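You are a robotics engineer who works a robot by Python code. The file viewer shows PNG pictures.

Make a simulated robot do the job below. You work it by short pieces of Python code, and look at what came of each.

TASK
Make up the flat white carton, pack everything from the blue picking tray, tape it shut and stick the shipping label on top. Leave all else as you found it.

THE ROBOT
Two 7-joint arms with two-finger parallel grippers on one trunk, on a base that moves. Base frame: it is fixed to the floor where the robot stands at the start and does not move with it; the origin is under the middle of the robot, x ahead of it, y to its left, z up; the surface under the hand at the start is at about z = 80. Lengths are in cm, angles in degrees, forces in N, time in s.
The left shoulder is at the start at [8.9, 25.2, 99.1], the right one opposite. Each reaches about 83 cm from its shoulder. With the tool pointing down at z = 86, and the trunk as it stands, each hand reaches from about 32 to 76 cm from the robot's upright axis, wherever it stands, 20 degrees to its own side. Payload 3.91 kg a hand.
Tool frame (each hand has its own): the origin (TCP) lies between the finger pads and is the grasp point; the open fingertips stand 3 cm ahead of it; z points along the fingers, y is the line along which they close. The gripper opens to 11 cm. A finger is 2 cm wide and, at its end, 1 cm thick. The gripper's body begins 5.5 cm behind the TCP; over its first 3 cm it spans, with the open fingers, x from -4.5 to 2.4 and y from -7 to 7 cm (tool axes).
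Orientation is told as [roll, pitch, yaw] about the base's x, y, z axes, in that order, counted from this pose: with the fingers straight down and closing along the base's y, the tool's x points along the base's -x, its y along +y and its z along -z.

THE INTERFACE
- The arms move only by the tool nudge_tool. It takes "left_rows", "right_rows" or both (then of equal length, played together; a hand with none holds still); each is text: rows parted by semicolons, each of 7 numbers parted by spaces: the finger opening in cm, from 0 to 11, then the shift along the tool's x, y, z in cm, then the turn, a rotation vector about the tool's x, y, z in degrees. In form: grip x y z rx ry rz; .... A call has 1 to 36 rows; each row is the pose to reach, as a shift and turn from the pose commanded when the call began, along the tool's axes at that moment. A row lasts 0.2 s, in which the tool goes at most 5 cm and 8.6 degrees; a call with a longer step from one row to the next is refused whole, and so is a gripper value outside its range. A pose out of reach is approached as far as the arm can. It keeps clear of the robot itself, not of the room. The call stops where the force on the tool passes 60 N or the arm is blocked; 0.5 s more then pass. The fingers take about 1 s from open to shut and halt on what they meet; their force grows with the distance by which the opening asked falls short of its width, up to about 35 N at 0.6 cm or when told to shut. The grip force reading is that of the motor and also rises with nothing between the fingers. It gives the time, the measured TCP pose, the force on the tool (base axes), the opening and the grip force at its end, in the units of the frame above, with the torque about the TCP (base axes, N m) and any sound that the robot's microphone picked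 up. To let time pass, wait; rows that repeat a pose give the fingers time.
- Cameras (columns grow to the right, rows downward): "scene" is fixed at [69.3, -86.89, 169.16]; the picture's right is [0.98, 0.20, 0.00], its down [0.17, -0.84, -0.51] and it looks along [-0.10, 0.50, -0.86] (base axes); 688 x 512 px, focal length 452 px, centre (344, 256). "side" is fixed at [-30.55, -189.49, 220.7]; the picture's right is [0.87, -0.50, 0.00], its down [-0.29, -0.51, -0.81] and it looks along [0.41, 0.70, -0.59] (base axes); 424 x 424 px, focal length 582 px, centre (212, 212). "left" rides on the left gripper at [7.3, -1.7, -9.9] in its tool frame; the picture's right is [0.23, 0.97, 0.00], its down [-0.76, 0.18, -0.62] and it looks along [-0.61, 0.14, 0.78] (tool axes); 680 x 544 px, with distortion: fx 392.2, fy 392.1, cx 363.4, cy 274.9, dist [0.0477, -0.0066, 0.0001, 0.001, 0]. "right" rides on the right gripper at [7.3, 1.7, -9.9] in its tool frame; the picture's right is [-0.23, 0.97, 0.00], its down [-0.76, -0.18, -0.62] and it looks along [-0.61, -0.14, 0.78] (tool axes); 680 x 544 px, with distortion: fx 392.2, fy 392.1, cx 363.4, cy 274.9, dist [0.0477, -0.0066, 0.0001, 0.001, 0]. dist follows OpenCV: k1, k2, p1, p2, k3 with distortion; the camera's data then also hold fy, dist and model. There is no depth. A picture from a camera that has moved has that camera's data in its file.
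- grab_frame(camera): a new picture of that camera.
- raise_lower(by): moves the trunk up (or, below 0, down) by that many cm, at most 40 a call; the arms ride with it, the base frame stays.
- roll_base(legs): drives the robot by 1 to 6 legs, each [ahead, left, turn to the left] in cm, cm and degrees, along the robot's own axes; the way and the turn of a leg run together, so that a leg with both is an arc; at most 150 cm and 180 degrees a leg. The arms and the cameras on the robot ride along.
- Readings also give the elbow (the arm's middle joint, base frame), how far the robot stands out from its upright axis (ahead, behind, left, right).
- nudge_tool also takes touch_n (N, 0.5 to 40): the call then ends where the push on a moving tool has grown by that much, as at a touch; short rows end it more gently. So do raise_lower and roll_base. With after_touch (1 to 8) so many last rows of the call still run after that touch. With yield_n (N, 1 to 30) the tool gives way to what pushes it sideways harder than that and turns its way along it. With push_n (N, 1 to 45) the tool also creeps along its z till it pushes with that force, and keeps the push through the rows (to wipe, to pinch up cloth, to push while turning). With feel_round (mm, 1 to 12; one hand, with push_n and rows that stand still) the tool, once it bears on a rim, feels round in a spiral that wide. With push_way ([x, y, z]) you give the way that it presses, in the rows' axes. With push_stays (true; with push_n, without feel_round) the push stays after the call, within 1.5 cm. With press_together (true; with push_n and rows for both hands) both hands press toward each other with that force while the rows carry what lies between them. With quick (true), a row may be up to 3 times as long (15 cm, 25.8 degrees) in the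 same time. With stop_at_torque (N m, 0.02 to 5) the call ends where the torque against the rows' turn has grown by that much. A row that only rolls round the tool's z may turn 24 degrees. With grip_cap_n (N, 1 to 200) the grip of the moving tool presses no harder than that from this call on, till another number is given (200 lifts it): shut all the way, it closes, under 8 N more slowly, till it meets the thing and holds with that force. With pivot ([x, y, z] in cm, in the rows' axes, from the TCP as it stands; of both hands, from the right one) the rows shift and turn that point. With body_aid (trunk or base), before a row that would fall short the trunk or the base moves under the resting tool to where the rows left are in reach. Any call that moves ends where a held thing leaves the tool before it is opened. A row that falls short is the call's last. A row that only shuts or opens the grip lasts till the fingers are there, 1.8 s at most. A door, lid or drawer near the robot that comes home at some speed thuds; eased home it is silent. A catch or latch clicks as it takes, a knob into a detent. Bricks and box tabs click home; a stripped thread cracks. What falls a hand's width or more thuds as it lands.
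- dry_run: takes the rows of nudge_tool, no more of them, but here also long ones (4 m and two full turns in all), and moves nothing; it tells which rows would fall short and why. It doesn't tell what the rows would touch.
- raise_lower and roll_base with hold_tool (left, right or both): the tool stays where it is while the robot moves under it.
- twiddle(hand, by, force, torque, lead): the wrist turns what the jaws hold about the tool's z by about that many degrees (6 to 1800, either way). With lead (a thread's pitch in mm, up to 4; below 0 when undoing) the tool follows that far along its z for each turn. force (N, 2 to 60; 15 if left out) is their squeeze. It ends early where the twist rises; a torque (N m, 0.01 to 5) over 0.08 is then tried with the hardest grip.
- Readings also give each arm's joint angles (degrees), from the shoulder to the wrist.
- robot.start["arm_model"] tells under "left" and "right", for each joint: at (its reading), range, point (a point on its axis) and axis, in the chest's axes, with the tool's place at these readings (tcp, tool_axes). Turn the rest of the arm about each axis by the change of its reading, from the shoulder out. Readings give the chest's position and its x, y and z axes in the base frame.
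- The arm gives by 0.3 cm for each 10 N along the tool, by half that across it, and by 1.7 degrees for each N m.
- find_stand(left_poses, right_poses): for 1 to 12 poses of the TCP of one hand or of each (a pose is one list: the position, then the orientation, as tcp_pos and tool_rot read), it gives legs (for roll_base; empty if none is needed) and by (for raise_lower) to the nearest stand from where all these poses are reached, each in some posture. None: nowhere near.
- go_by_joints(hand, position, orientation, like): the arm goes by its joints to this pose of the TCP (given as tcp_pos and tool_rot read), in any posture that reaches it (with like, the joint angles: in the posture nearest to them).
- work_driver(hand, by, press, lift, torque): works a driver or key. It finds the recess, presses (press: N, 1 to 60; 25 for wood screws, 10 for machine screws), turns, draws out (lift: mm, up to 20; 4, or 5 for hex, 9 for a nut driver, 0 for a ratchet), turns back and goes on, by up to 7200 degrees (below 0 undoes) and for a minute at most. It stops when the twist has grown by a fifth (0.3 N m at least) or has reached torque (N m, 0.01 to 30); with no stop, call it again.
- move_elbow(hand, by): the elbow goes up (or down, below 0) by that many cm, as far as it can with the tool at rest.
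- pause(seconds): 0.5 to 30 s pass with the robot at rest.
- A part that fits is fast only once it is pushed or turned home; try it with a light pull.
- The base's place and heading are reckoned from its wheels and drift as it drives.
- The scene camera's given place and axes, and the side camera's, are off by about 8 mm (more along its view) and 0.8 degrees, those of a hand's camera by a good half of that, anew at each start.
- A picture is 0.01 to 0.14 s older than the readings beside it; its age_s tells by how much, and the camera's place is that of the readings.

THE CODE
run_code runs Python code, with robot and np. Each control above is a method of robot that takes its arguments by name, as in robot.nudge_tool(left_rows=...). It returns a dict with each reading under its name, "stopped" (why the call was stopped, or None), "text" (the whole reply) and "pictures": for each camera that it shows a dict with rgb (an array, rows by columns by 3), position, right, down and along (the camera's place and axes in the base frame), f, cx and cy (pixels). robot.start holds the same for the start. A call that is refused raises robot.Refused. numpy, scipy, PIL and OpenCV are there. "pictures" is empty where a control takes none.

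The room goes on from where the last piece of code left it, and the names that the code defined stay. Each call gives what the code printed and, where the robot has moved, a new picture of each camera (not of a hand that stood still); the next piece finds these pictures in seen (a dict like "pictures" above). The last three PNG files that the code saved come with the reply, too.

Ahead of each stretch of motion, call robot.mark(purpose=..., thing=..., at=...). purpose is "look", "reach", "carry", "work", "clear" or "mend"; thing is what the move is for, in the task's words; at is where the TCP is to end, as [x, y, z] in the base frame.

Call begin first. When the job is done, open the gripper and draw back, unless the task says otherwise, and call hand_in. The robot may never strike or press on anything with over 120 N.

Request:
begin()

```text
The code runs in /workdir/runs/start0.
clock: 0.0
left_tcp_pos: [43.13, 0.57, 105.86]
left_tool_rot: [0.1, 0.0, 0.0]
left_force: [-0.4, 0.2, 0.7]
left_wrist_torque: [0.03, -0.02, 0.02]
left_width: 11.05
left_grip_force: 0.1
left_joint angles: [144.9, 9.3, -66.5, 90.1, -69.5, 115.2, -90.6]
left_elbow: [39.92, 27.62, 110.84]
right_tcp_pos: [33.51, -27.2, 101.51]
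right_tool_rot: [0.0, 0.0, -0.1]
right_force: [0.1, 0.6, 0.8]
right_wrist_torque: [0.01, 0.05, -0.01]
right_width: 11.0
right_grip_force: 0.1
right_joint angles: [143.9, 61.8, -62.9, 129.8, -53.4, 115.2, -101.5]
right_elbow: [25.69, -53.49, 105.98]
trunk travel left (down, up): [-25.0, 26.4]
robot x, y, heading: [-0.23, -0.16, 0.0]
stands out: [49.1, 32.1, 34.7, 60.5]
chest position: [7.24, -0.04, 100.28]
chest axes: [[0.8068, 0.0, -0.5908], [0.0, 1.0, 0.0], [0.5908, 0.0, 0.8068]]
at 0 s; pictures: scene, right, left, side
```

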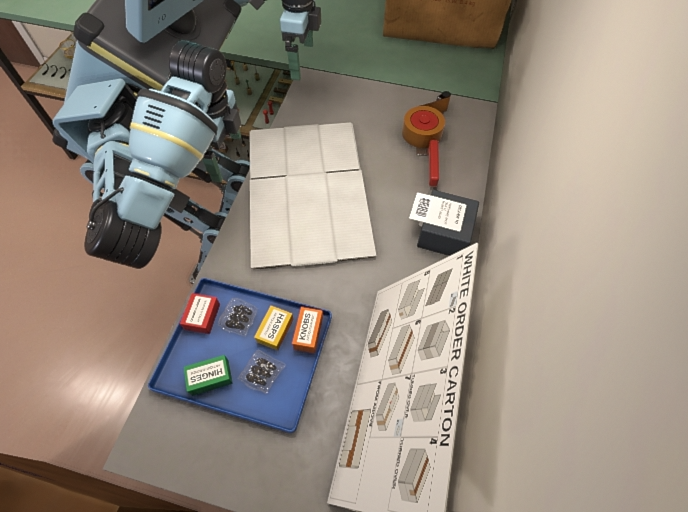

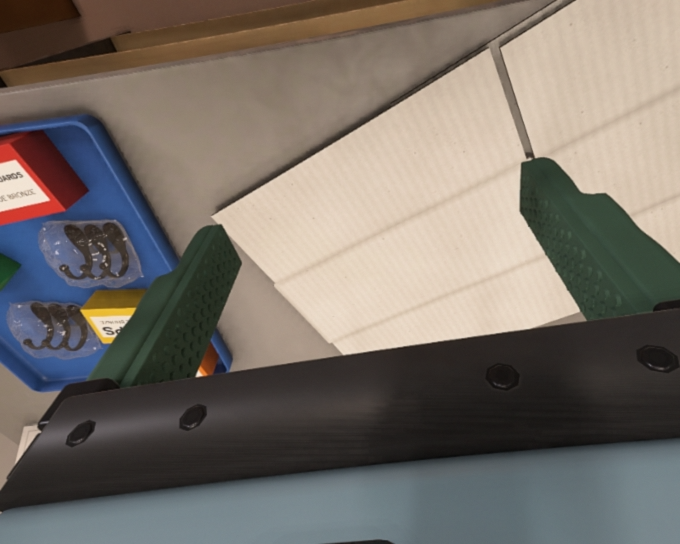

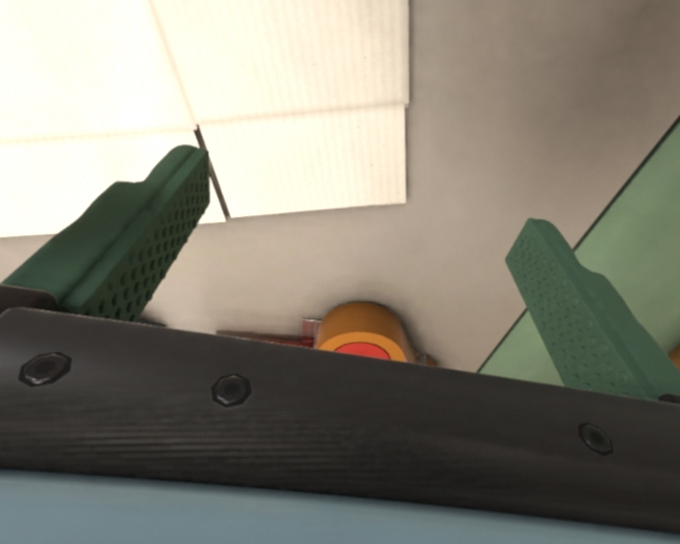

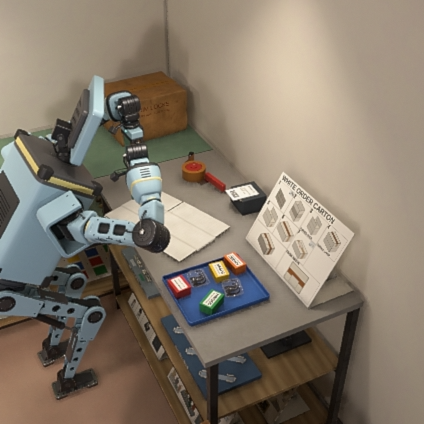

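```python
import cv2, os
from PIL import Image
print(os.getcwd(), os.listdir('.'))
print(robot.start.keys())
P=robot.start['pictures']
for k,v in P.items():
    print(k,{a:(b if a!='rgb' else b.shape) for a,b in v.items()})
def save(img,name): Image.fromarray(np.ascontiguousarray(img).astype(np.uint8)).save(name)
def crop(img,x0,y0,x1,y1,s,name):
    c=img[y0:y1,x0:x1]
    c=cv2.resize(c,None,fx=s,fy=s,interpolation=cv2.INTER_CUBIC)
    save(c,name); return c
sc=P['scene']['rgb']
# rectify board
src=np.float32([[477,243],[448,530],[328,505],[377,290]])
W,H=1400,1000
dst=np.float32([[0,0],[W,0],[W,H],[0,H]])
M=cv2.getPerspectiveTransform(src,dst)
save(cv2.warpPerspective(sc,M,(W,H),flags=cv2.INTER_CUBIC),'board.png')
crop(sc,230,70,510,290,4,'a.png')
crop(sc,130,260,360,450,5,'b.png')
print(robot.start['arm_model'])
```

```text
/workdir/runs/start0 ['now.json', '.link', '.new', '.mark', '.shown', 'printed.txt', 'pics']
dict_keys(['stopped', 'text', 'clock', 'left_tcp_pos', 'left_tool_rot', 'left_force', 'left_wrist_torque', 'left_width', 'left_grip_force', 'left_joint angles', 'left_elbow', 'right_tcp_pos', 'right_tool_rot', 'right_force', 'right_wrist_torque', 'right_width', 'right_grip_force', 'right_joint angles', 'right_elbow', 'trunk travel left (down, up)', 'robot x, y, heading', 'stands out', 'chest position', 'chest axes', 'pictures', 'arm_model'])
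scene {'position': array([ 69.3 , -86.89, 169.16]), 'right': array([0.9807, 0.1956, 0.    ]), 'down': array([ 0.1685, -0.8444, -0.5085]), 'along': array([-0.0995,  0.4987, -0.8611]), 'f': 451.8, 'cx': 344.0, 'cy': 256.0, 'age_s': 0.083, 'rgb': (512, 688, 3)}
right {'position': array([ 26.23, -25.48, 111.46]), 'right': array([2.276e-01, 9.737e-01, 5.000e-04]), 'down': array([ 0.7619, -0.1784,  0.6226]), 'along': array([ 0.6064, -0.1414, -0.7824]), 'f': 392.2, 'cx': 363.4, 'cy': 274.9, 'fy': 392.1, 'dist': array([ 0.0477, -0.0066,  0.0001,  0.001 ,  0.    ]), 'model': 'radial', 'age_s': 0.024, 'rgb': (544, 680, 3)}
left {'position': array([ 35.79,  -1.17, 115.85]), 'right': array([-2.260e-01,  9.741e-01,  8.000e-04]), 'down': array([0.7629, 0.1766, 0.6218]), 'along': array([ 0.6057,  0.1411, -0.7831]), 'f': 392.2, 'cx': 363.4, 'cy': 274.9, 'fy': 392.1, 'dist': array([ 0.0477, -0.0066,  0.0001,  0.001 ,  0.    ]), 'model': 'radial', 'age_s': 0.054, 'rgb': (544, 680, 3)}
side {'position': array([ -30.55, -189.49,  220.7 ]), 'right': array([ 0.8657, -0.5005,  0.    ]), 'down': array([-0.2939, -0.5084, -0.8094]), 'along': array([ 0.4051,  0.7007, -0.5873]), 'f': 582.5, 'cx': 212.0, 'cy': 212.0, 'age_s': 0.071, 'rgb': (424, 424, 3)}
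{'left': {'at': [144.93, 9.3, -66.46, 90.11, -69.46, 115.16, -90.65], 'range': [[-66.0, 170.0], [-23.0, 147.0], [-147.0, 147.0], [2.0, 144.0], [-164.0, 164.0], [-115.0, 115.0], [-172.0, 172.0]], 'point': [[2.0, 18.2, 0.0], [2.0, 25.2, 0.0], [7.66, 26.81, 8.06], [20.14, 27.86, 27.93], [19.46, 19.45, 33.79], [14.38, 0.54, 41.09], [17.63, 0.54, 36.65]], 'axis': [[0.0, -1.0, 0.0], [-0.8185, 0.0, 0.5745], [-0.567, -0.1616, -0.8077], [0.7874, -0.3942, -0.4739], [0.2429, 0.905, -0.3492], [0.8068, 0.0113, 0.5907], [-0.5907, 0.0001, 0.8069]], 'slides': [False, False, False, False, False, False, False], 'tcp': [25.6, 0.54, 25.76], 'tool_axes': [[-0.8069, 0.0, -0.5907], [0.0, 1.0, -0.0001], [0.5907, -0.0001, -0.8069]]}, 'right': {'at': [143.85, 61.82, -62.86, 129.76, -53.38, 115.16, -101.49], 'range': [[-66.0, 170.0], [-23.0, 147.0], [-147.0, 147.0], [2.0, 144.0], [-164.0, 164.0], [-115.0, 115.0], [-172.0, 172.0]], 'point': [[2.0, -18.2, 0.0], [2.0, -25.2, 0.0], [4.78, -34.0, 3.81], [11.55, -53.28, 15.4], [11.34, -45.78, 22.43], [9.13, -27.26, 31.83], [12.38, -27.26, 27.39]], 'axis': [[0.0, -1.0, 0.0], [0.8075, 0.0, -0.5899], [0.2785, -0.8815, 0.3813], [-0.9558, -0.2154, 0.2003], [-0.1056, 0.8868, 0.4499], [-0.7905, 0.1997, -0.579], [0.591, 0.0002, -0.8067]], 'slides': [False, False, False, False, False, False, False], 'tcp': [20.36, -27.26, 16.5], 'tool_axes': [[-0.8067, 0.0005, -0.591], [0.0003, 1.0, 0.0004], [0.591, 0.0002, -0.8067]]}}
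at 0 s; pictures: board.png, a.png, b.png
```

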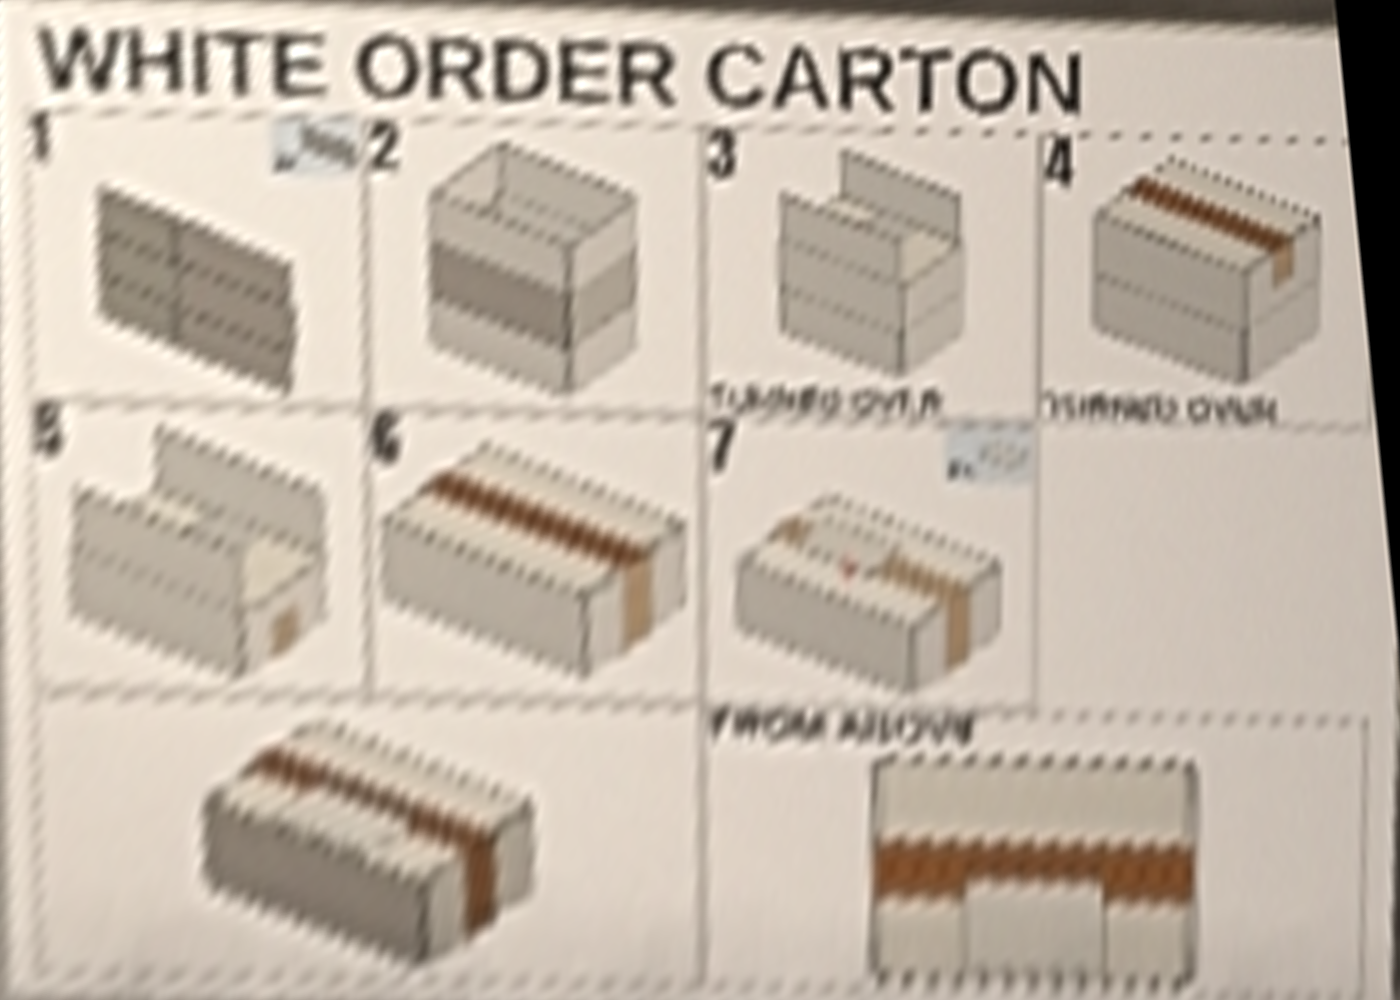

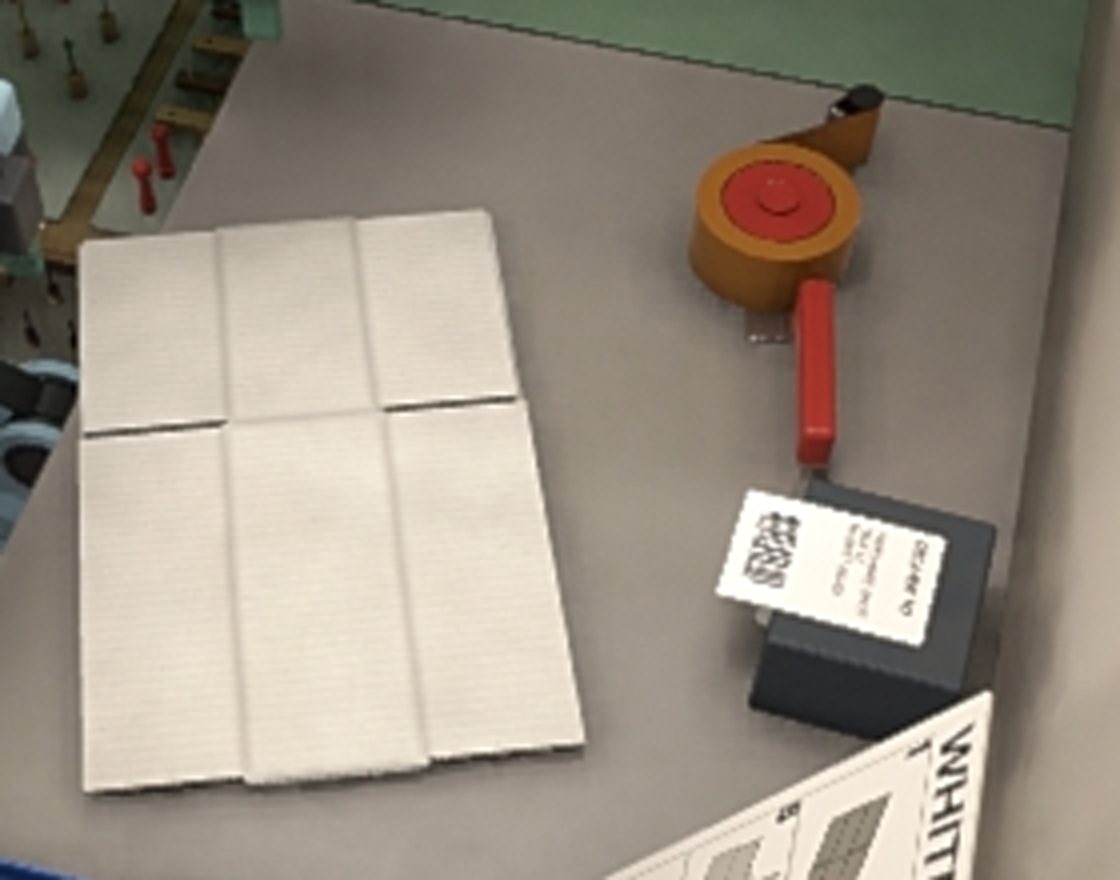

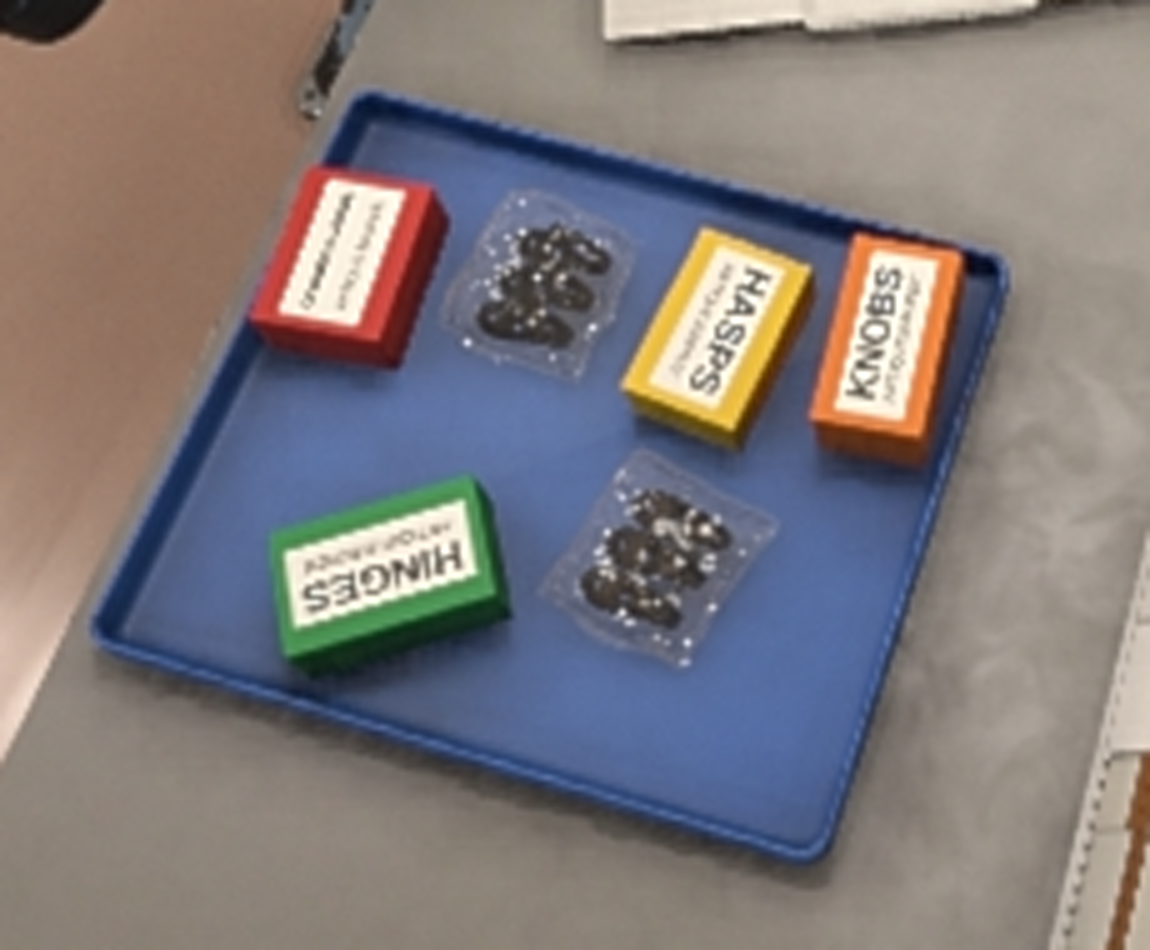

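```python
from scipy.spatial.transform import Rotation as Rot
np.set_printoptions(precision=2,suppress=True,linewidth=160)
def ray(c,u,v):
    if 'dist' in c:
        K=np.array([[c['f'],0,c['cx']],[0,c['fy'],c['cy']],[0,0,1]])
        x,y=cv2.undistortPoints(np.array([[[u,v]]],float),K,np.array(c['dist'],float))[0,0]
    else: x,y=(u-c['cx'])/c['f'],(v-c['cy'])/c['f']
    d=x*np.array(c['right'])+y*np.array(c['down'])+np.array(c['along'])
    return np.array(c['position'],float),d/np.linalg.norm(d)
def onz(c,u,v,z):
    o,d=ray(c,u,v); return o+d*(z-o[2])/d[2]
def onplane(c,u,v,p,n):
    o,d=ray(c,u,v); n=np.array(n,float); return o+d*((np.array(p)-o)@n)/(d@n)
def proj(c,p):
    p=np.asarray(p,float); q=p-np.array(c['position'])
    z=q@np.array(c['along']); x=q@np.array(c['right'])/z; y=q@np.array(c['down'])/z
    if 'dist' in c:
        k1,k2,p1,p2,k3=c['dist']; r2=x*x+y*y; f=1+k1*r2+k2*r2*r2
        x,y=x*f+2*p1*x*y+p2*(r2+2*x*x), y*f+p1*(r2+2*y*y)+2*p2*x*y
    return np.stack([c['cx']+c['f']*x,c['cy']+c.get('fy',c['f'])*y],-1)
def tri(*obs):
    A=np.zeros((3,3));b=np.zeros(3);rs=[]
    for c,u,v in obs:
        o,d=ray(c,u,v);M=np.eye(3)-np.outer(d,d);A+=M;b+=M@o;rs.append((o,M))
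    p=np.linalg.solve(A,b)
    return p,np.array([np.linalg.norm(M@(p-o)) for o,M in rs])
def ortho(c,z,x0,x1,y0,y1,s,name=None,grid=5):
    # top view: up = +x, left = +y
    xs=np.arange(x1,x0,-1/s); ys=np.arange(y1,y0,-1/s)
    X,Y=np.meshgrid(xs,ys,indexing='ij')
    uv=proj(c,np.stack([X,Y,np.full_like(X,z)],-1)).astype(np.float32)
    im=cv2.remap(c['rgb'],uv[...,0],uv[...,1],cv2.INTER_CUBIC)
    if grid:
        ov=im.copy()
        for x in np.arange(np.ceil(x0/grid)*grid,x1,grid):
            r=int(round((x1-x)*s)); cv2.line(ov,(0,r),(im.shape[1],r),(0,255,255),1)
        for y in np.arange(np.ceil(y0/grid)*grid,y1,grid):
            r=int(round((y1-y)*s)); cv2.line(ov,(r,0),(r,im.shape[0]),(0,255,255),1)
        im=cv2.addWeighted(im,.7,ov,.3,0)
        for x in np.arange(np.ceil(x0/grid)*grid,x1,grid):
            cv2.putText(im,'%g'%x,(2,int((x1-x)*s)-2),0,.4,(255,255,0),1)
        for y in np.arange(np.ceil(y0/grid)*grid,y1,grid):
            cv2.putText(im,'%g'%y,(int((y1-y)*s)+2,12),0,.4,(255,255,0),1)
    if name: save(im,name)
    return im
P0=P
ortho(P['scene'],80,15,105,-110,25,10,'o.png')
crop(P['side']['rgb'],90,120,380,380,4,'s.png')
crop(P['scene']['rgb'],385,80,495,260,7,'g.png')
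```

```text
at 0 s; pictures: o.png, s.png, g.png
```

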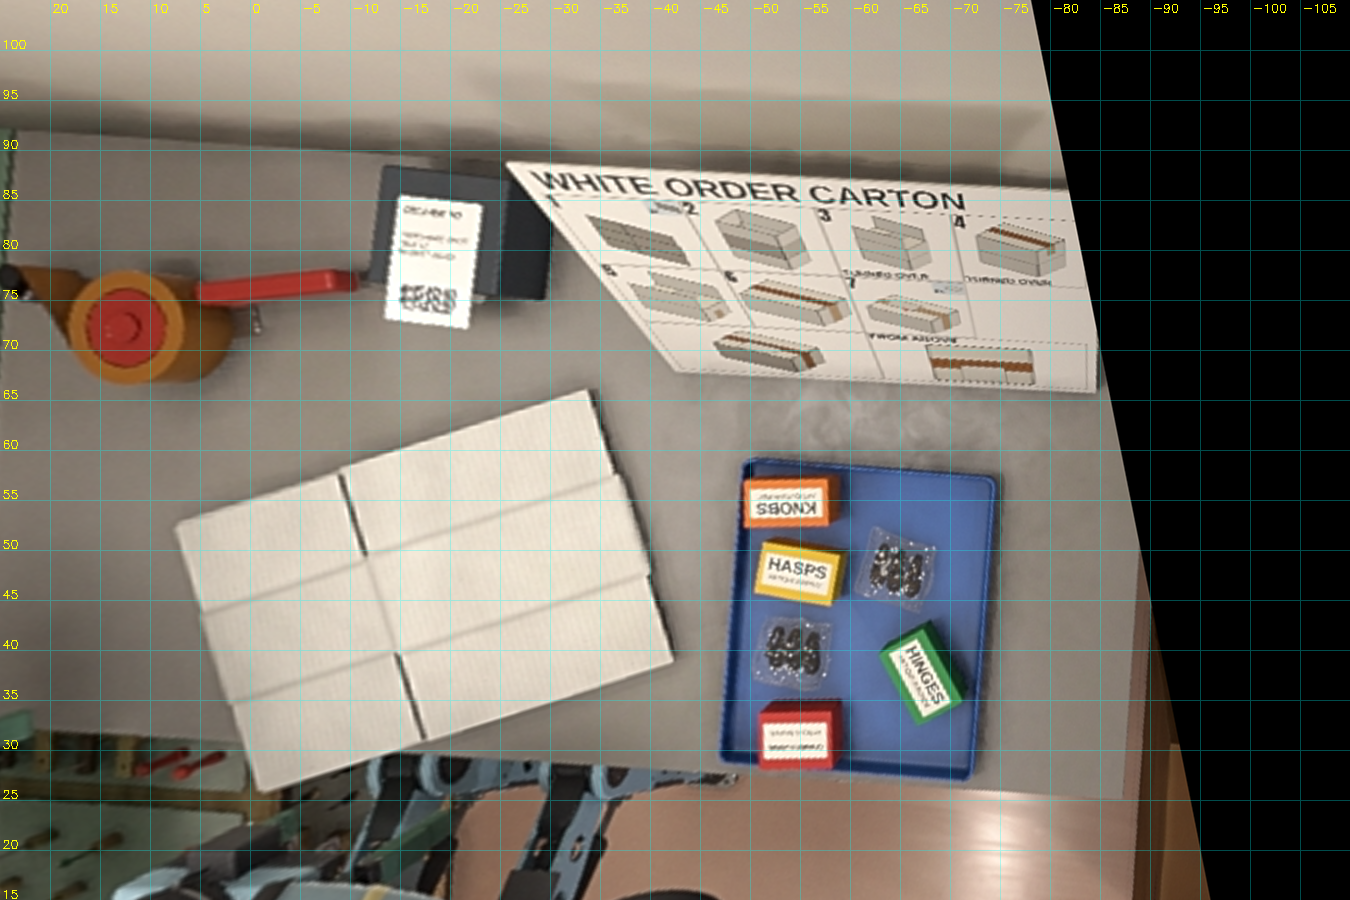

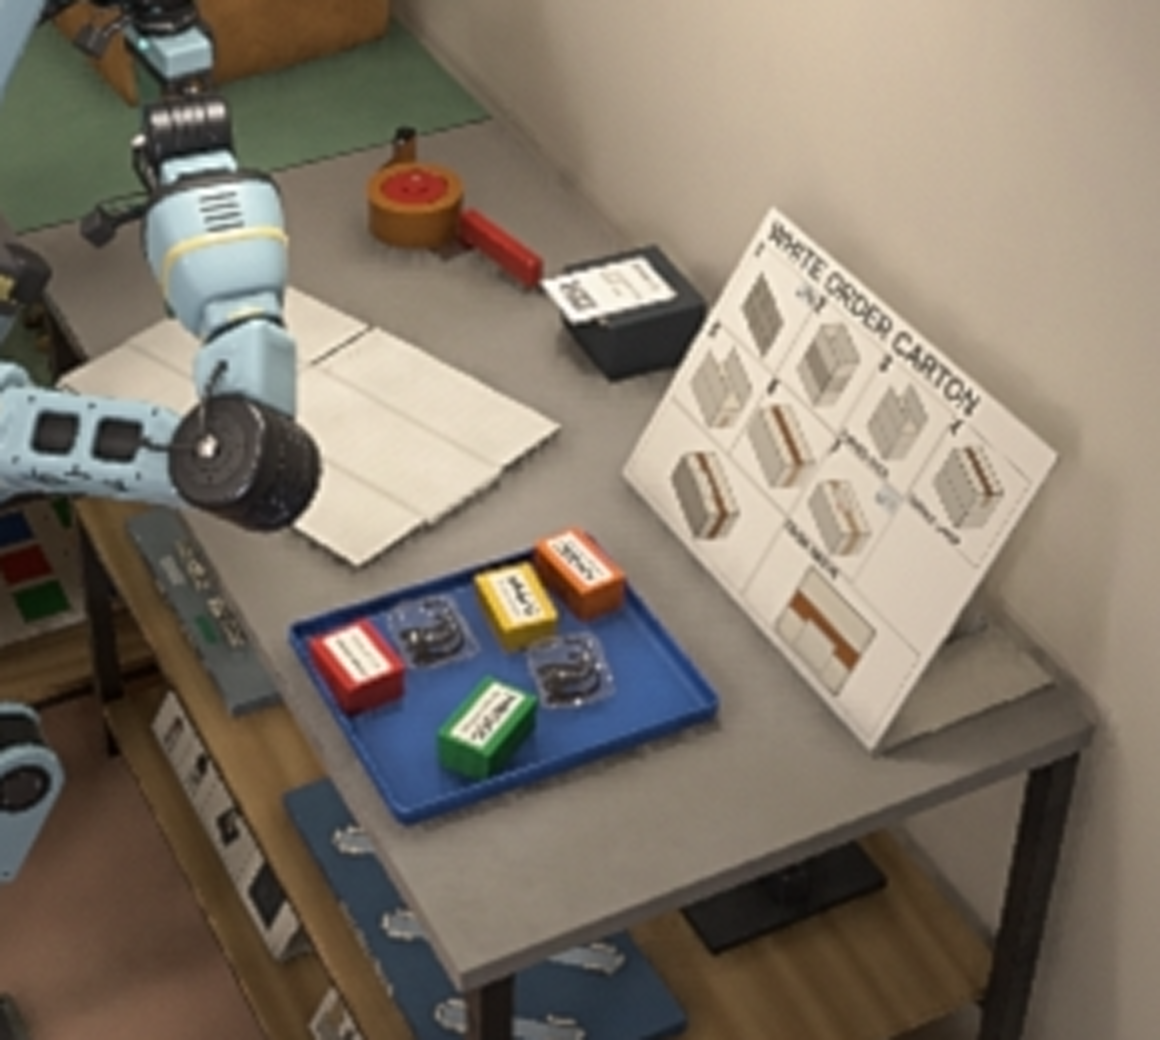

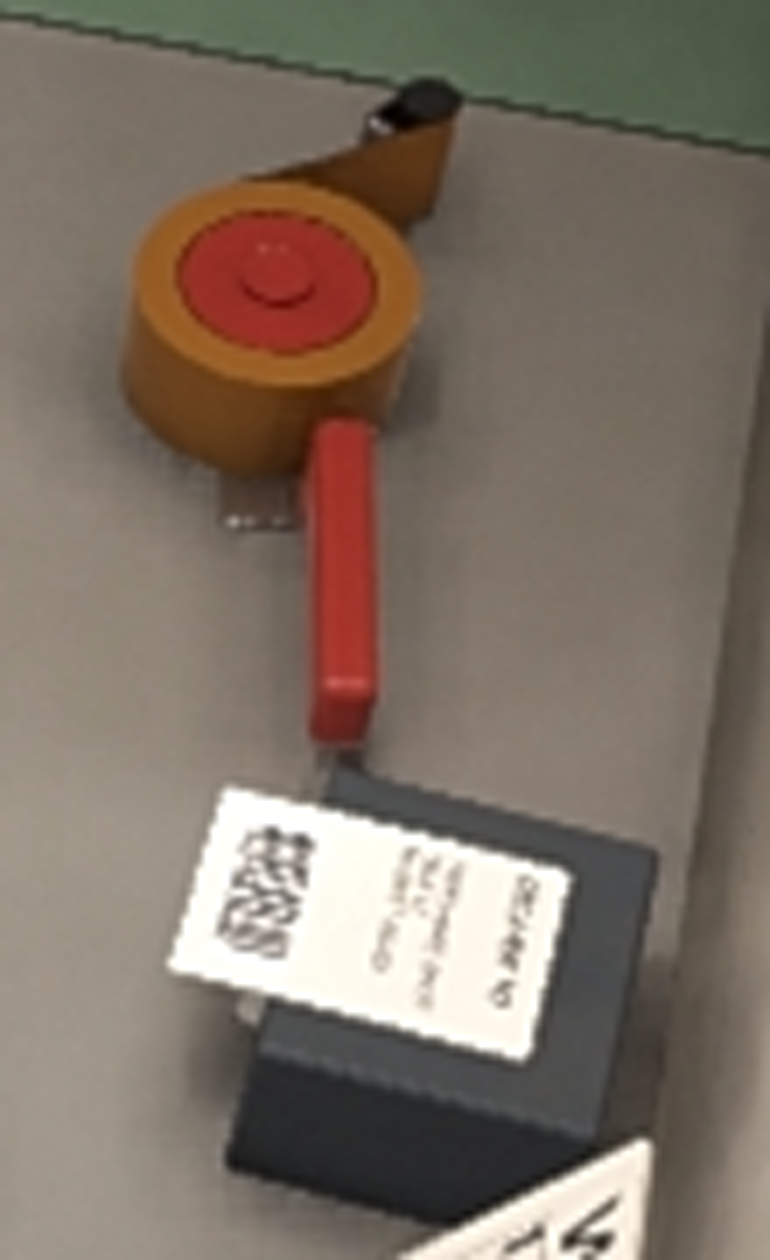

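```python
crop(P['right']['rgb'],380,0,680,200,4,'a.png')
crop(P['right']['rgb'],190,130,400,370,4,'b.png')
crop(P['left']['rgb'],170,80,470,380,4,'c.png')
S,R_,L_,D_=P['scene'],P['right'],P['left'],P['side']
def sa(x,y): return (230+(x+.5)/4-.5,70+(y+.5)/4-.5)
def sd(x,y): return (90+(x+.5)/4-.5,120+(y+.5)/4-.5)
print('near-right',tri((S,*sa(84,792)),(R_,212,216),(D_,*sd(356,566))))
print('far-right',tri((S,*sa(584,743)),(D_,*sd(561,427))))
print('far-left',tri((S,*sa(488,210)),(L_,406,203)))
print('slot far outer',tri((S,*sa(518,398)),(L_,228,218),(D_,*sd(372,326))))
print('slot far inner',tri((S,*sa(384,409)),(L_,197,126)))
print('slot near outer',tri((S,*sa(82,435)),(R_,494,44)))
print('slot near inner',tri((S,*sa(227,423)),(R_,530,157)))
print('left crease far',tri((S,*sa(353,218)),(L_,408,103)))
print('right crease near',tri((S,*sa(245,779)),(R_,275,284)))
print('right crease far',tri((S,*sa(428,762)),(R_,333,343)))
```

```text
near-right (array([ 39.88, -42.8 ,  80.98]), array([0.61, 0.56, 0.29]))
far-right (array([ 66.36, -35.23,  81.92]), array([0.41, 0.41]))
far-left (array([52.89,  7.07, 80.66]), array([0.25, 0.25]))
slot far outer (array([ 58.41, -10.09,  81.33]), array([0.5 , 0.27, 0.5 ]))
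slot far inner (array([ 49.8 , -12.54,  81.29]), array([0.09, 0.09]))
slot near outer (array([ 32.13, -18.65,  82.14]), array([0.42, 0.42]))
slot near inner (array([ 40.56, -15.96,  82.  ]), array([0.24, 0.24]))
left crease far (array([43.93,  4.54, 80.55]), array([0.23, 0.23]))
right crease near (array([ 48.27, -40.08,  81.34]), array([0.5, 0.5]))
right crease far (array([ 58.01, -36.89,  81.27]), array([0.52, 0.52]))
at 0 s; pictures: a.png, b.png, c.png
```

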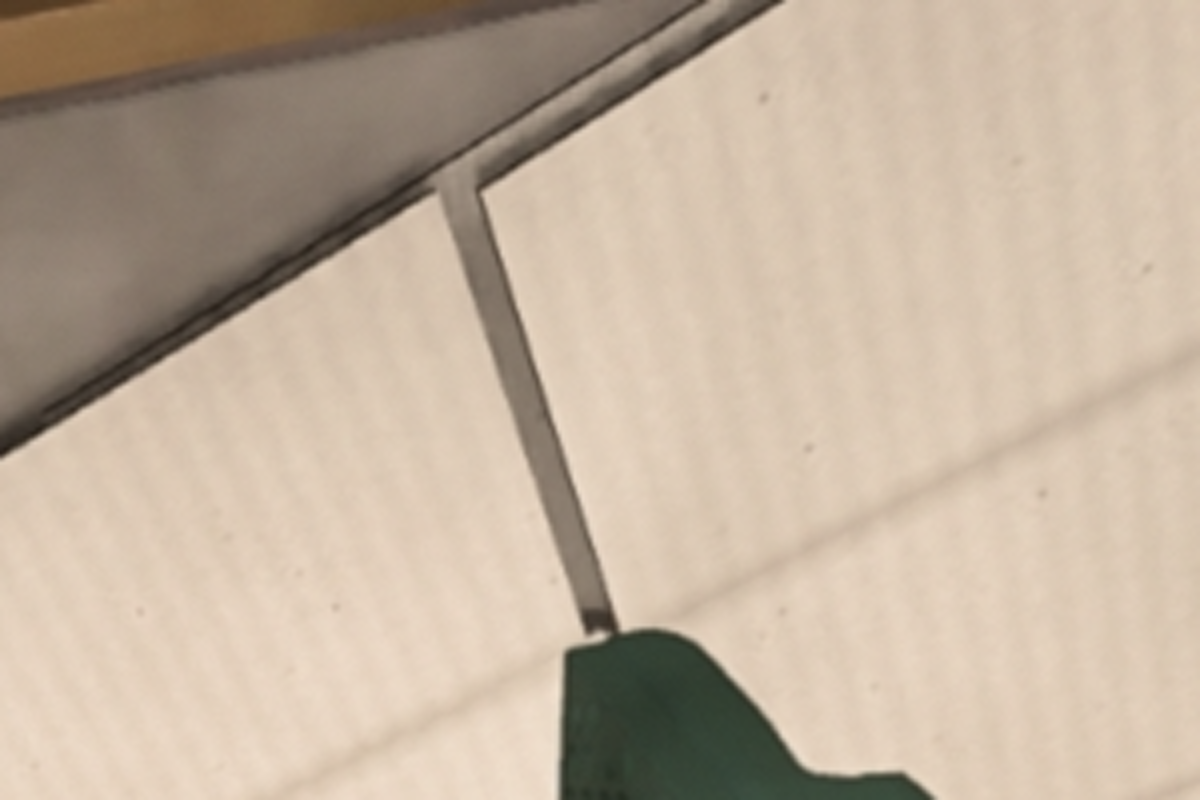

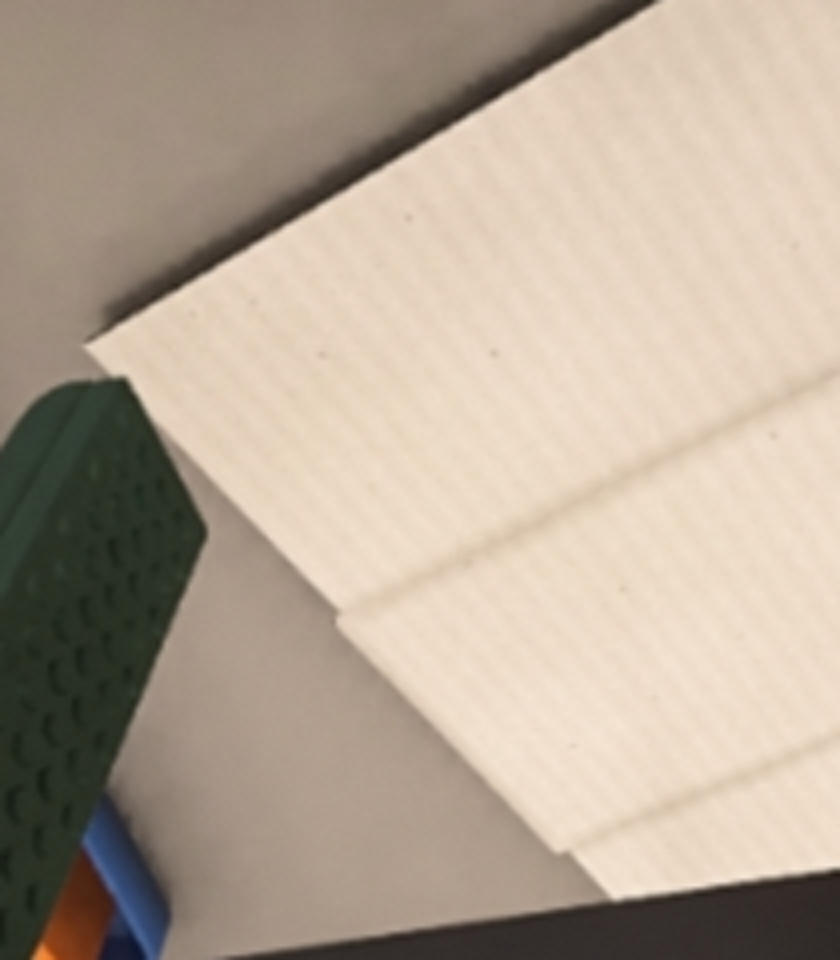

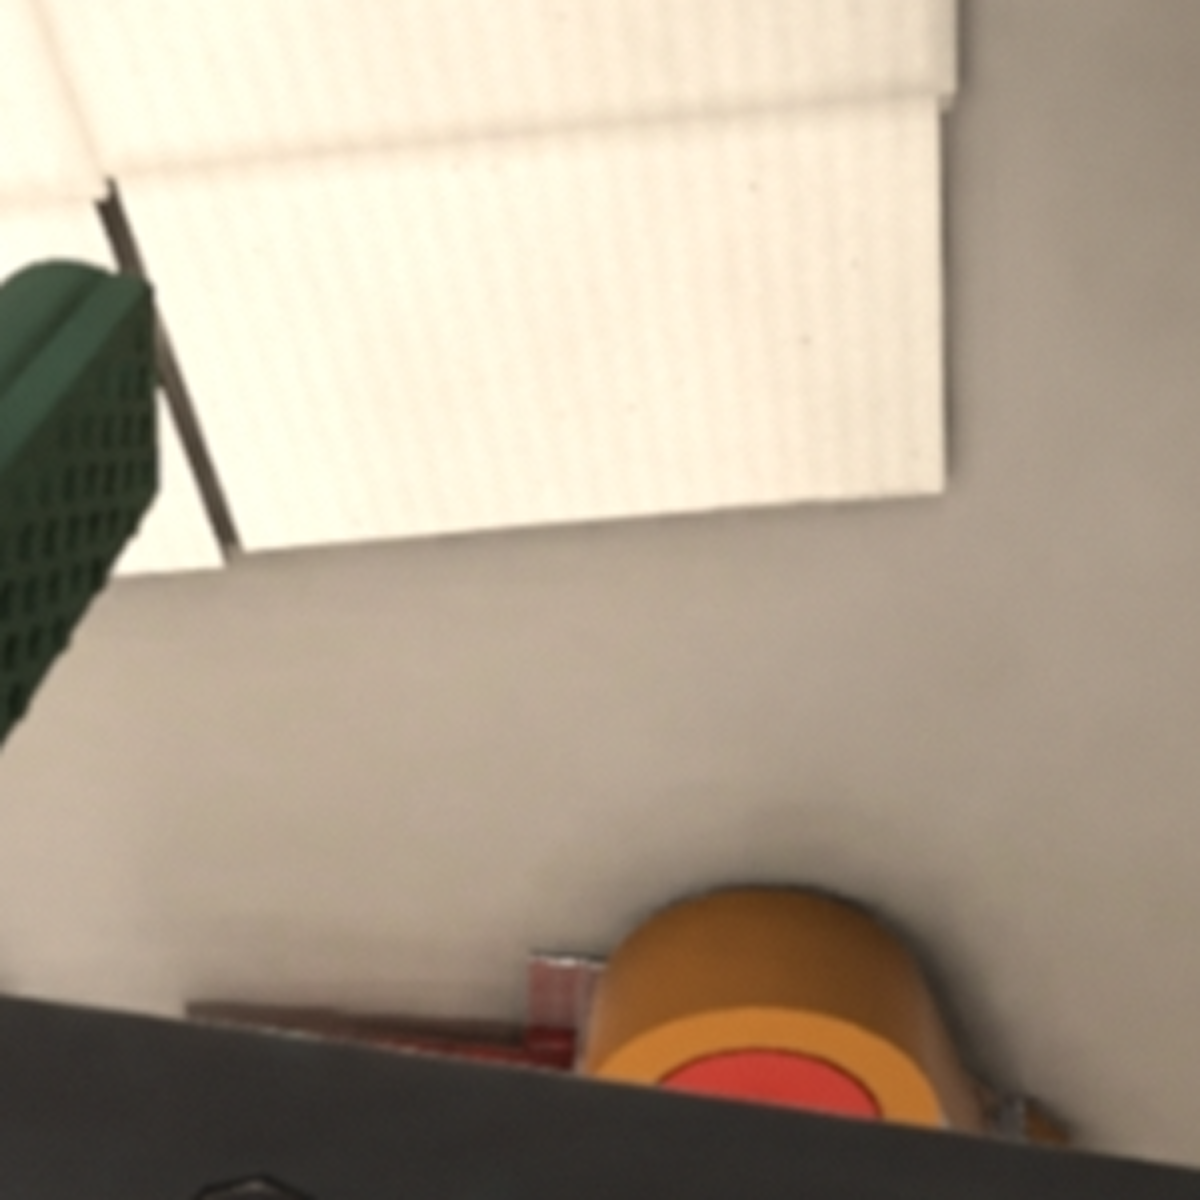

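```python
def avg(cam,n=6):
    ims=[]
    for i in range(n):
        r=robot.grab_frame(camera=cam); c=r['pictures'][cam]; ims.append(c['rgb'].astype(float))
    c=dict(c); c['rgb']=np.clip(np.mean(ims,0)+.5,0,255).astype(np.uint8); return c,r
Sa,r=avg('scene',4); Da,r=avg('side',4)
print(r['text'][:300])
def gam(im,g=0.6): return (255*(im/255.)**g).astype(np.uint8)
crop(gam(Sa['rgb']),395,85,465,195,10,'a.png')
crop(gam(Da['rgb']),175,145,275,220,12,'b.png')
S0=Sa;D0=Da
```

```text
taken
at 0 s; pictures: a.png, b.png
```

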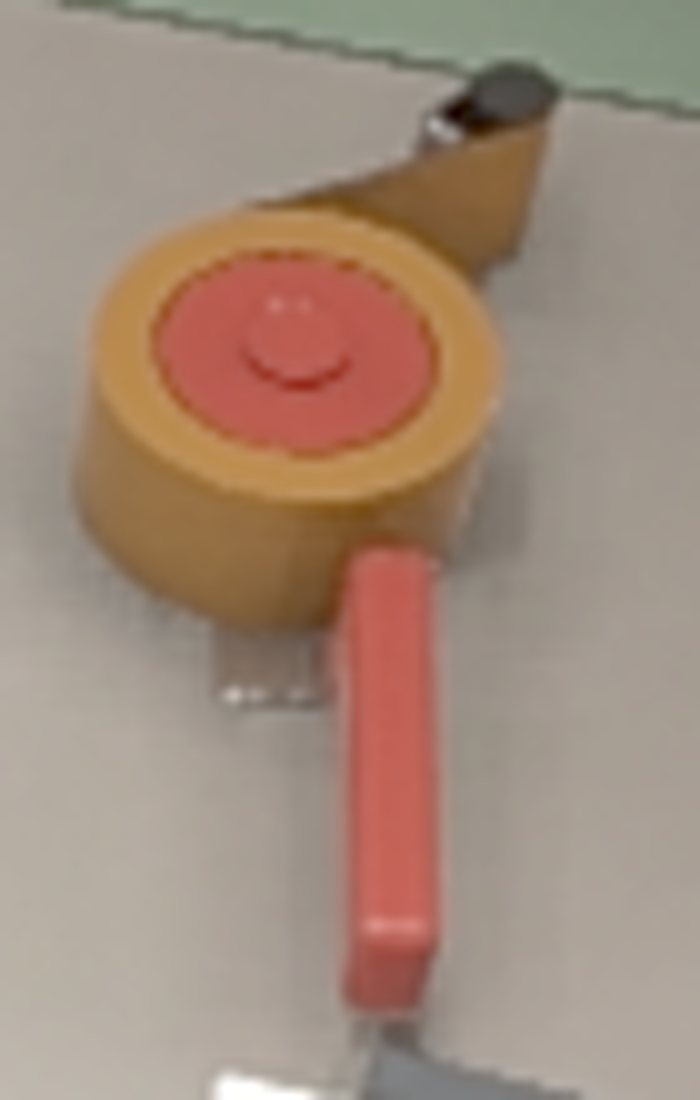

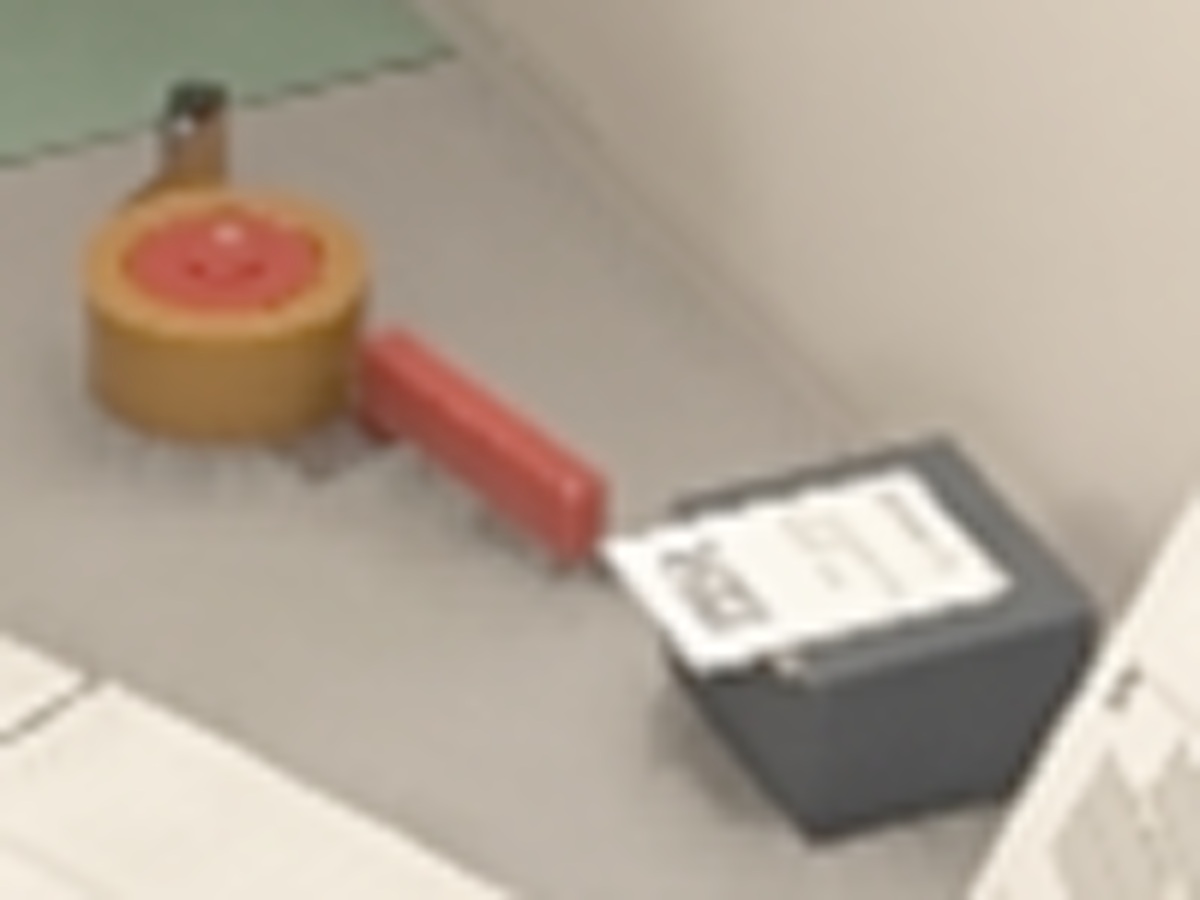

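```python
def cs(x0,y0,s): return lambda x,y:(x0+(x+.5)/s-.5,y0+(y+.5)/s-.5)
a=cs(395,85,10); b=cs(175,145,12)
for n,p,q in [('roll top',(297,353),(226,262)),('roller top',(513,92),(197,98)),('blade',(440,128),(182,125)),('handle end',(398,926),(585,484)),('handle start',(390,555),(385,337)),('label corner',(218,1075),(598,543))]:
    print(n,tri((S0,*a(*p)),(D0,*b(*q))))
print('roll r',onz(S0,*a(92,353),85.6),onz(S0,*a(503,365),85.6))
print('handle w',onz(S0,*a(360,926),84.5),onz(S0,*a(437,926),84.5))

# ---------- arm model
AM=robot.start['arm_model']
R0=np.diag([-1.,1,-1])
def rpy2R(r): return Rot.from_euler('xyz',r,degrees=True).as_matrix()@R0
def R2rpy(R): return Rot.from_matrix(R@R0.T).as_euler('xyz',degrees=True)
def rv(v): return Rot.from_rotvec(np.asarray(v,float),degrees=True).as_matrix()
st=dict(robot.start)
def chest(s=None):
    s=s or st
    return np.array(s['chest position']),np.array(s['chest axes']).T
def fk(h,q,ch=None,full=False):
    m=AM[h]; R=np.eye(3); t=np.zeros(3); pts=[];axs=[]
    for i in range(7):
        a=np.array(m['axis'][i]);a=a/np.linalg.norm(a);p=np.array(m['point'][i])
        pts.append(R@p+t);axs.append(R@a)
        th=np.radians(q[i]-m['at'][i]);K=np.array([[0,-a[2],a[1]],[a[2],0,-a[0]],[-a[1],a[0],0]])
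        Ri=np.eye(3)+np.sin(th)*K+(1-np.cos(th))*K@K
        t=R@(p-Ri@p)+t; R=R@Ri
    cp,cR=ch or chest()
    pos=cp+cR@(R@np.array(m['tcp'])+t); Rt=cR@R@np.array(m['tool_axes']).T
    if full: return pos,Rt,(cR@np.array(pts).T).T+cp,(cR@np.array(axs).T).T
    return pos,Rt
for h in('left','right'):
    p,R,pts,ax=fk(h,st[h+'_joint angles'],full=True);print(h,p,R2rpy(R));print(pts)
```

```text
roll top (array([72.16,  4.86, 86.4 ]), array([0.25, 0.25]))
roller top (array([76.78, 15.64, 86.6 ]), array([0.27, 0.27]))
blade (array([74.95, 13.36, 87.06]), array([0.22, 0.22]))
handle end (array([ 76.72, -12.99,  85.37]), array([0.36, 0.36]))
handle start (array([75.33, -1.16, 85.57]), array([0.41, 0.41]))
label corner (array([ 72.81, -20.59,  88.39]), array([0.15, 0.15]))
roll r [66.87  5.07 85.6 ] [77.44  6.73 85.6 ]
handle w [ 75.76 -11.97  84.5 ] [ 77.6 -11.6  84.5]
left [ 43.14   0.52 105.9 ] [0.07 0.01 0.09]
[[  8.85  18.16  99.1 ]
 [  8.85  25.16  99.1 ]
 [ 18.18  26.77 102.25]
 [ 40.    27.82 110.9 ]
 [ 42.92  19.41 116.02]
 [ 43.14   0.49 124.9 ]
 [ 43.14   0.5  119.4 ]]
right [ 33.41 -27.31 101.56] [-0.08 -0.05  0.02]
[[  8.85 -18.24  99.1 ]
 [  8.85 -25.24  99.1 ]
 [ 13.35 -34.04 100.53]
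 [ 25.66 -53.31 105.9 ]
 [ 29.64 -45.81 111.69]
 [ 33.39 -27.27 120.56]
 [ 33.39 -27.28 115.06]]
at 0 s; pictures: none, as the robot has not moved
```

```python
def pose(h,s=None):
    s=s or st
    return np.array(s[h+'_tcp_pos'],float),rpy2R(s[h+'_tool_rot'])
def planeview(c,o,e1,e2,r1,r2,s):
    a=np.arange(r1[0],r1[1],1/s);b=np.arange(r2[0],r2[1],1/s)
    A,B=np.meshgrid(a,b)
    uv=proj(c,o+A[...,None]*e1+B[...,None]*e2).astype(np.float32)
    return cv2.remap(c['rgb'],uv[...,0],uv[...,1],cv2.INTER_CUBIC)
ims=[]
for h in('left','right'):
    p,R=pose(h)
    for sg in(-1,1):
        im=gam(planeview(P0[h],p+R[:,1]*sg*5.52,R[:,0],R[:,2],(-3,3),(-4,5),50),.5)
        for x in(-1,0,1): cv2.line(im,(int((x+3)*50),0),(int((x+3)*50),450),(255,255,0),1)
        for z in(0,3): cv2.line(im,(0,int((z+4)*50)),(300,int((z+4)*50)),(255,255,0),1)
        ims.append(im)
save(np.hstack(ims),'a.png')
from scipy.optimize import least_squares
def ik(h,p,R,q0=None,ch=None,w=0.002):
    rg=np.array(AM[h]['range']); q0=np.clip(np.array(q0 if q0 is not None else st[h+'_joint angles'],float),rg[:,0]+1.1,rg[:,1]-1.1)
    def f(q):
        pp,RR=fk(h,q,ch)
        return np.r_[pp-p,Rot.from_matrix(RR@R.T).as_rotvec()*30,w*(q-q0)]
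    s=least_squares(f,q0,bounds=(rg[:,0]+1,rg[:,1]-1))
    return s.x,np.linalg.norm(s.fun[:6])
def mk(z,x):
    z=np.array(z,float);z/=np.linalg.norm(z);x=np.array(x,float);x=x-z*(x@z);x/=np.linalg.norm(x)
    return np.column_stack([x,np.cross(z,x),z])
Z=np.array([0,0,1.]);X=np.array([1.,0,0]);Y=np.array([0,1.,0])
sn=lambda a:np.sin(np.radians(a)); co=lambda a:np.cos(np.radians(a))
# carton edges from the hand cameras only
for n,c,uv,z in [('far-left',L_,(405.8,202.5),80.7),('left crease far',L_,(407.5,106),80.7),('left fold top',L_,(409,0),80.7),('slot far',L_,(229,217.5),81.4),('near-right',R_,(210.5,216),81.3),('rc near',R_,(274,285),81.3),('rc far',R_,(329,342.5),81.3),('slot near',R_,(499.5,47),81.5)]:
    print(n,onz(c,*uv,z))
for n,uv,z in [('nl',sa(80,241),80.7),('lcn',sa(215,230),80.7),('lcf',sa(353,218),80.7),('fl',sa(488,210),80.7),('nr',sa(84,790),81.3),('rcn',sa(245,779),81.3),('rcf',sa(428,762),81.3),('fr',sa(584,742),81.3)]:
    print(n,onz(S0,*uv,z))
```

```text
far-left [53.05  7.19 80.7 ]
left crease far [44.34  4.67 80.7 ]
left fold top [37.43  2.62 80.7 ]
slot far [58.33 -9.71 81.4 ]
near-right [ 40.17 -42.42  81.3 ]
rc near [ 48.82 -39.94  81.3 ]
rc far [ 58.28 -36.98  81.3 ]
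slot near [ 32.81 -17.81  81.5 ]
nl [26.08 -1.58 80.7 ]
lcn [34.81  1.23 80.7 ]
lcf [43.81  4.2  80.7 ]
fl [52.75  6.77 80.7 ]
nr [ 39.33 -42.89  81.3 ]
rcn [ 47.93 -40.46  81.3 ]
rcf [ 57.73 -37.39  81.3 ]
fr [ 66.12 -34.38  81.3 ]
at 0 s; pictures: a.png
```

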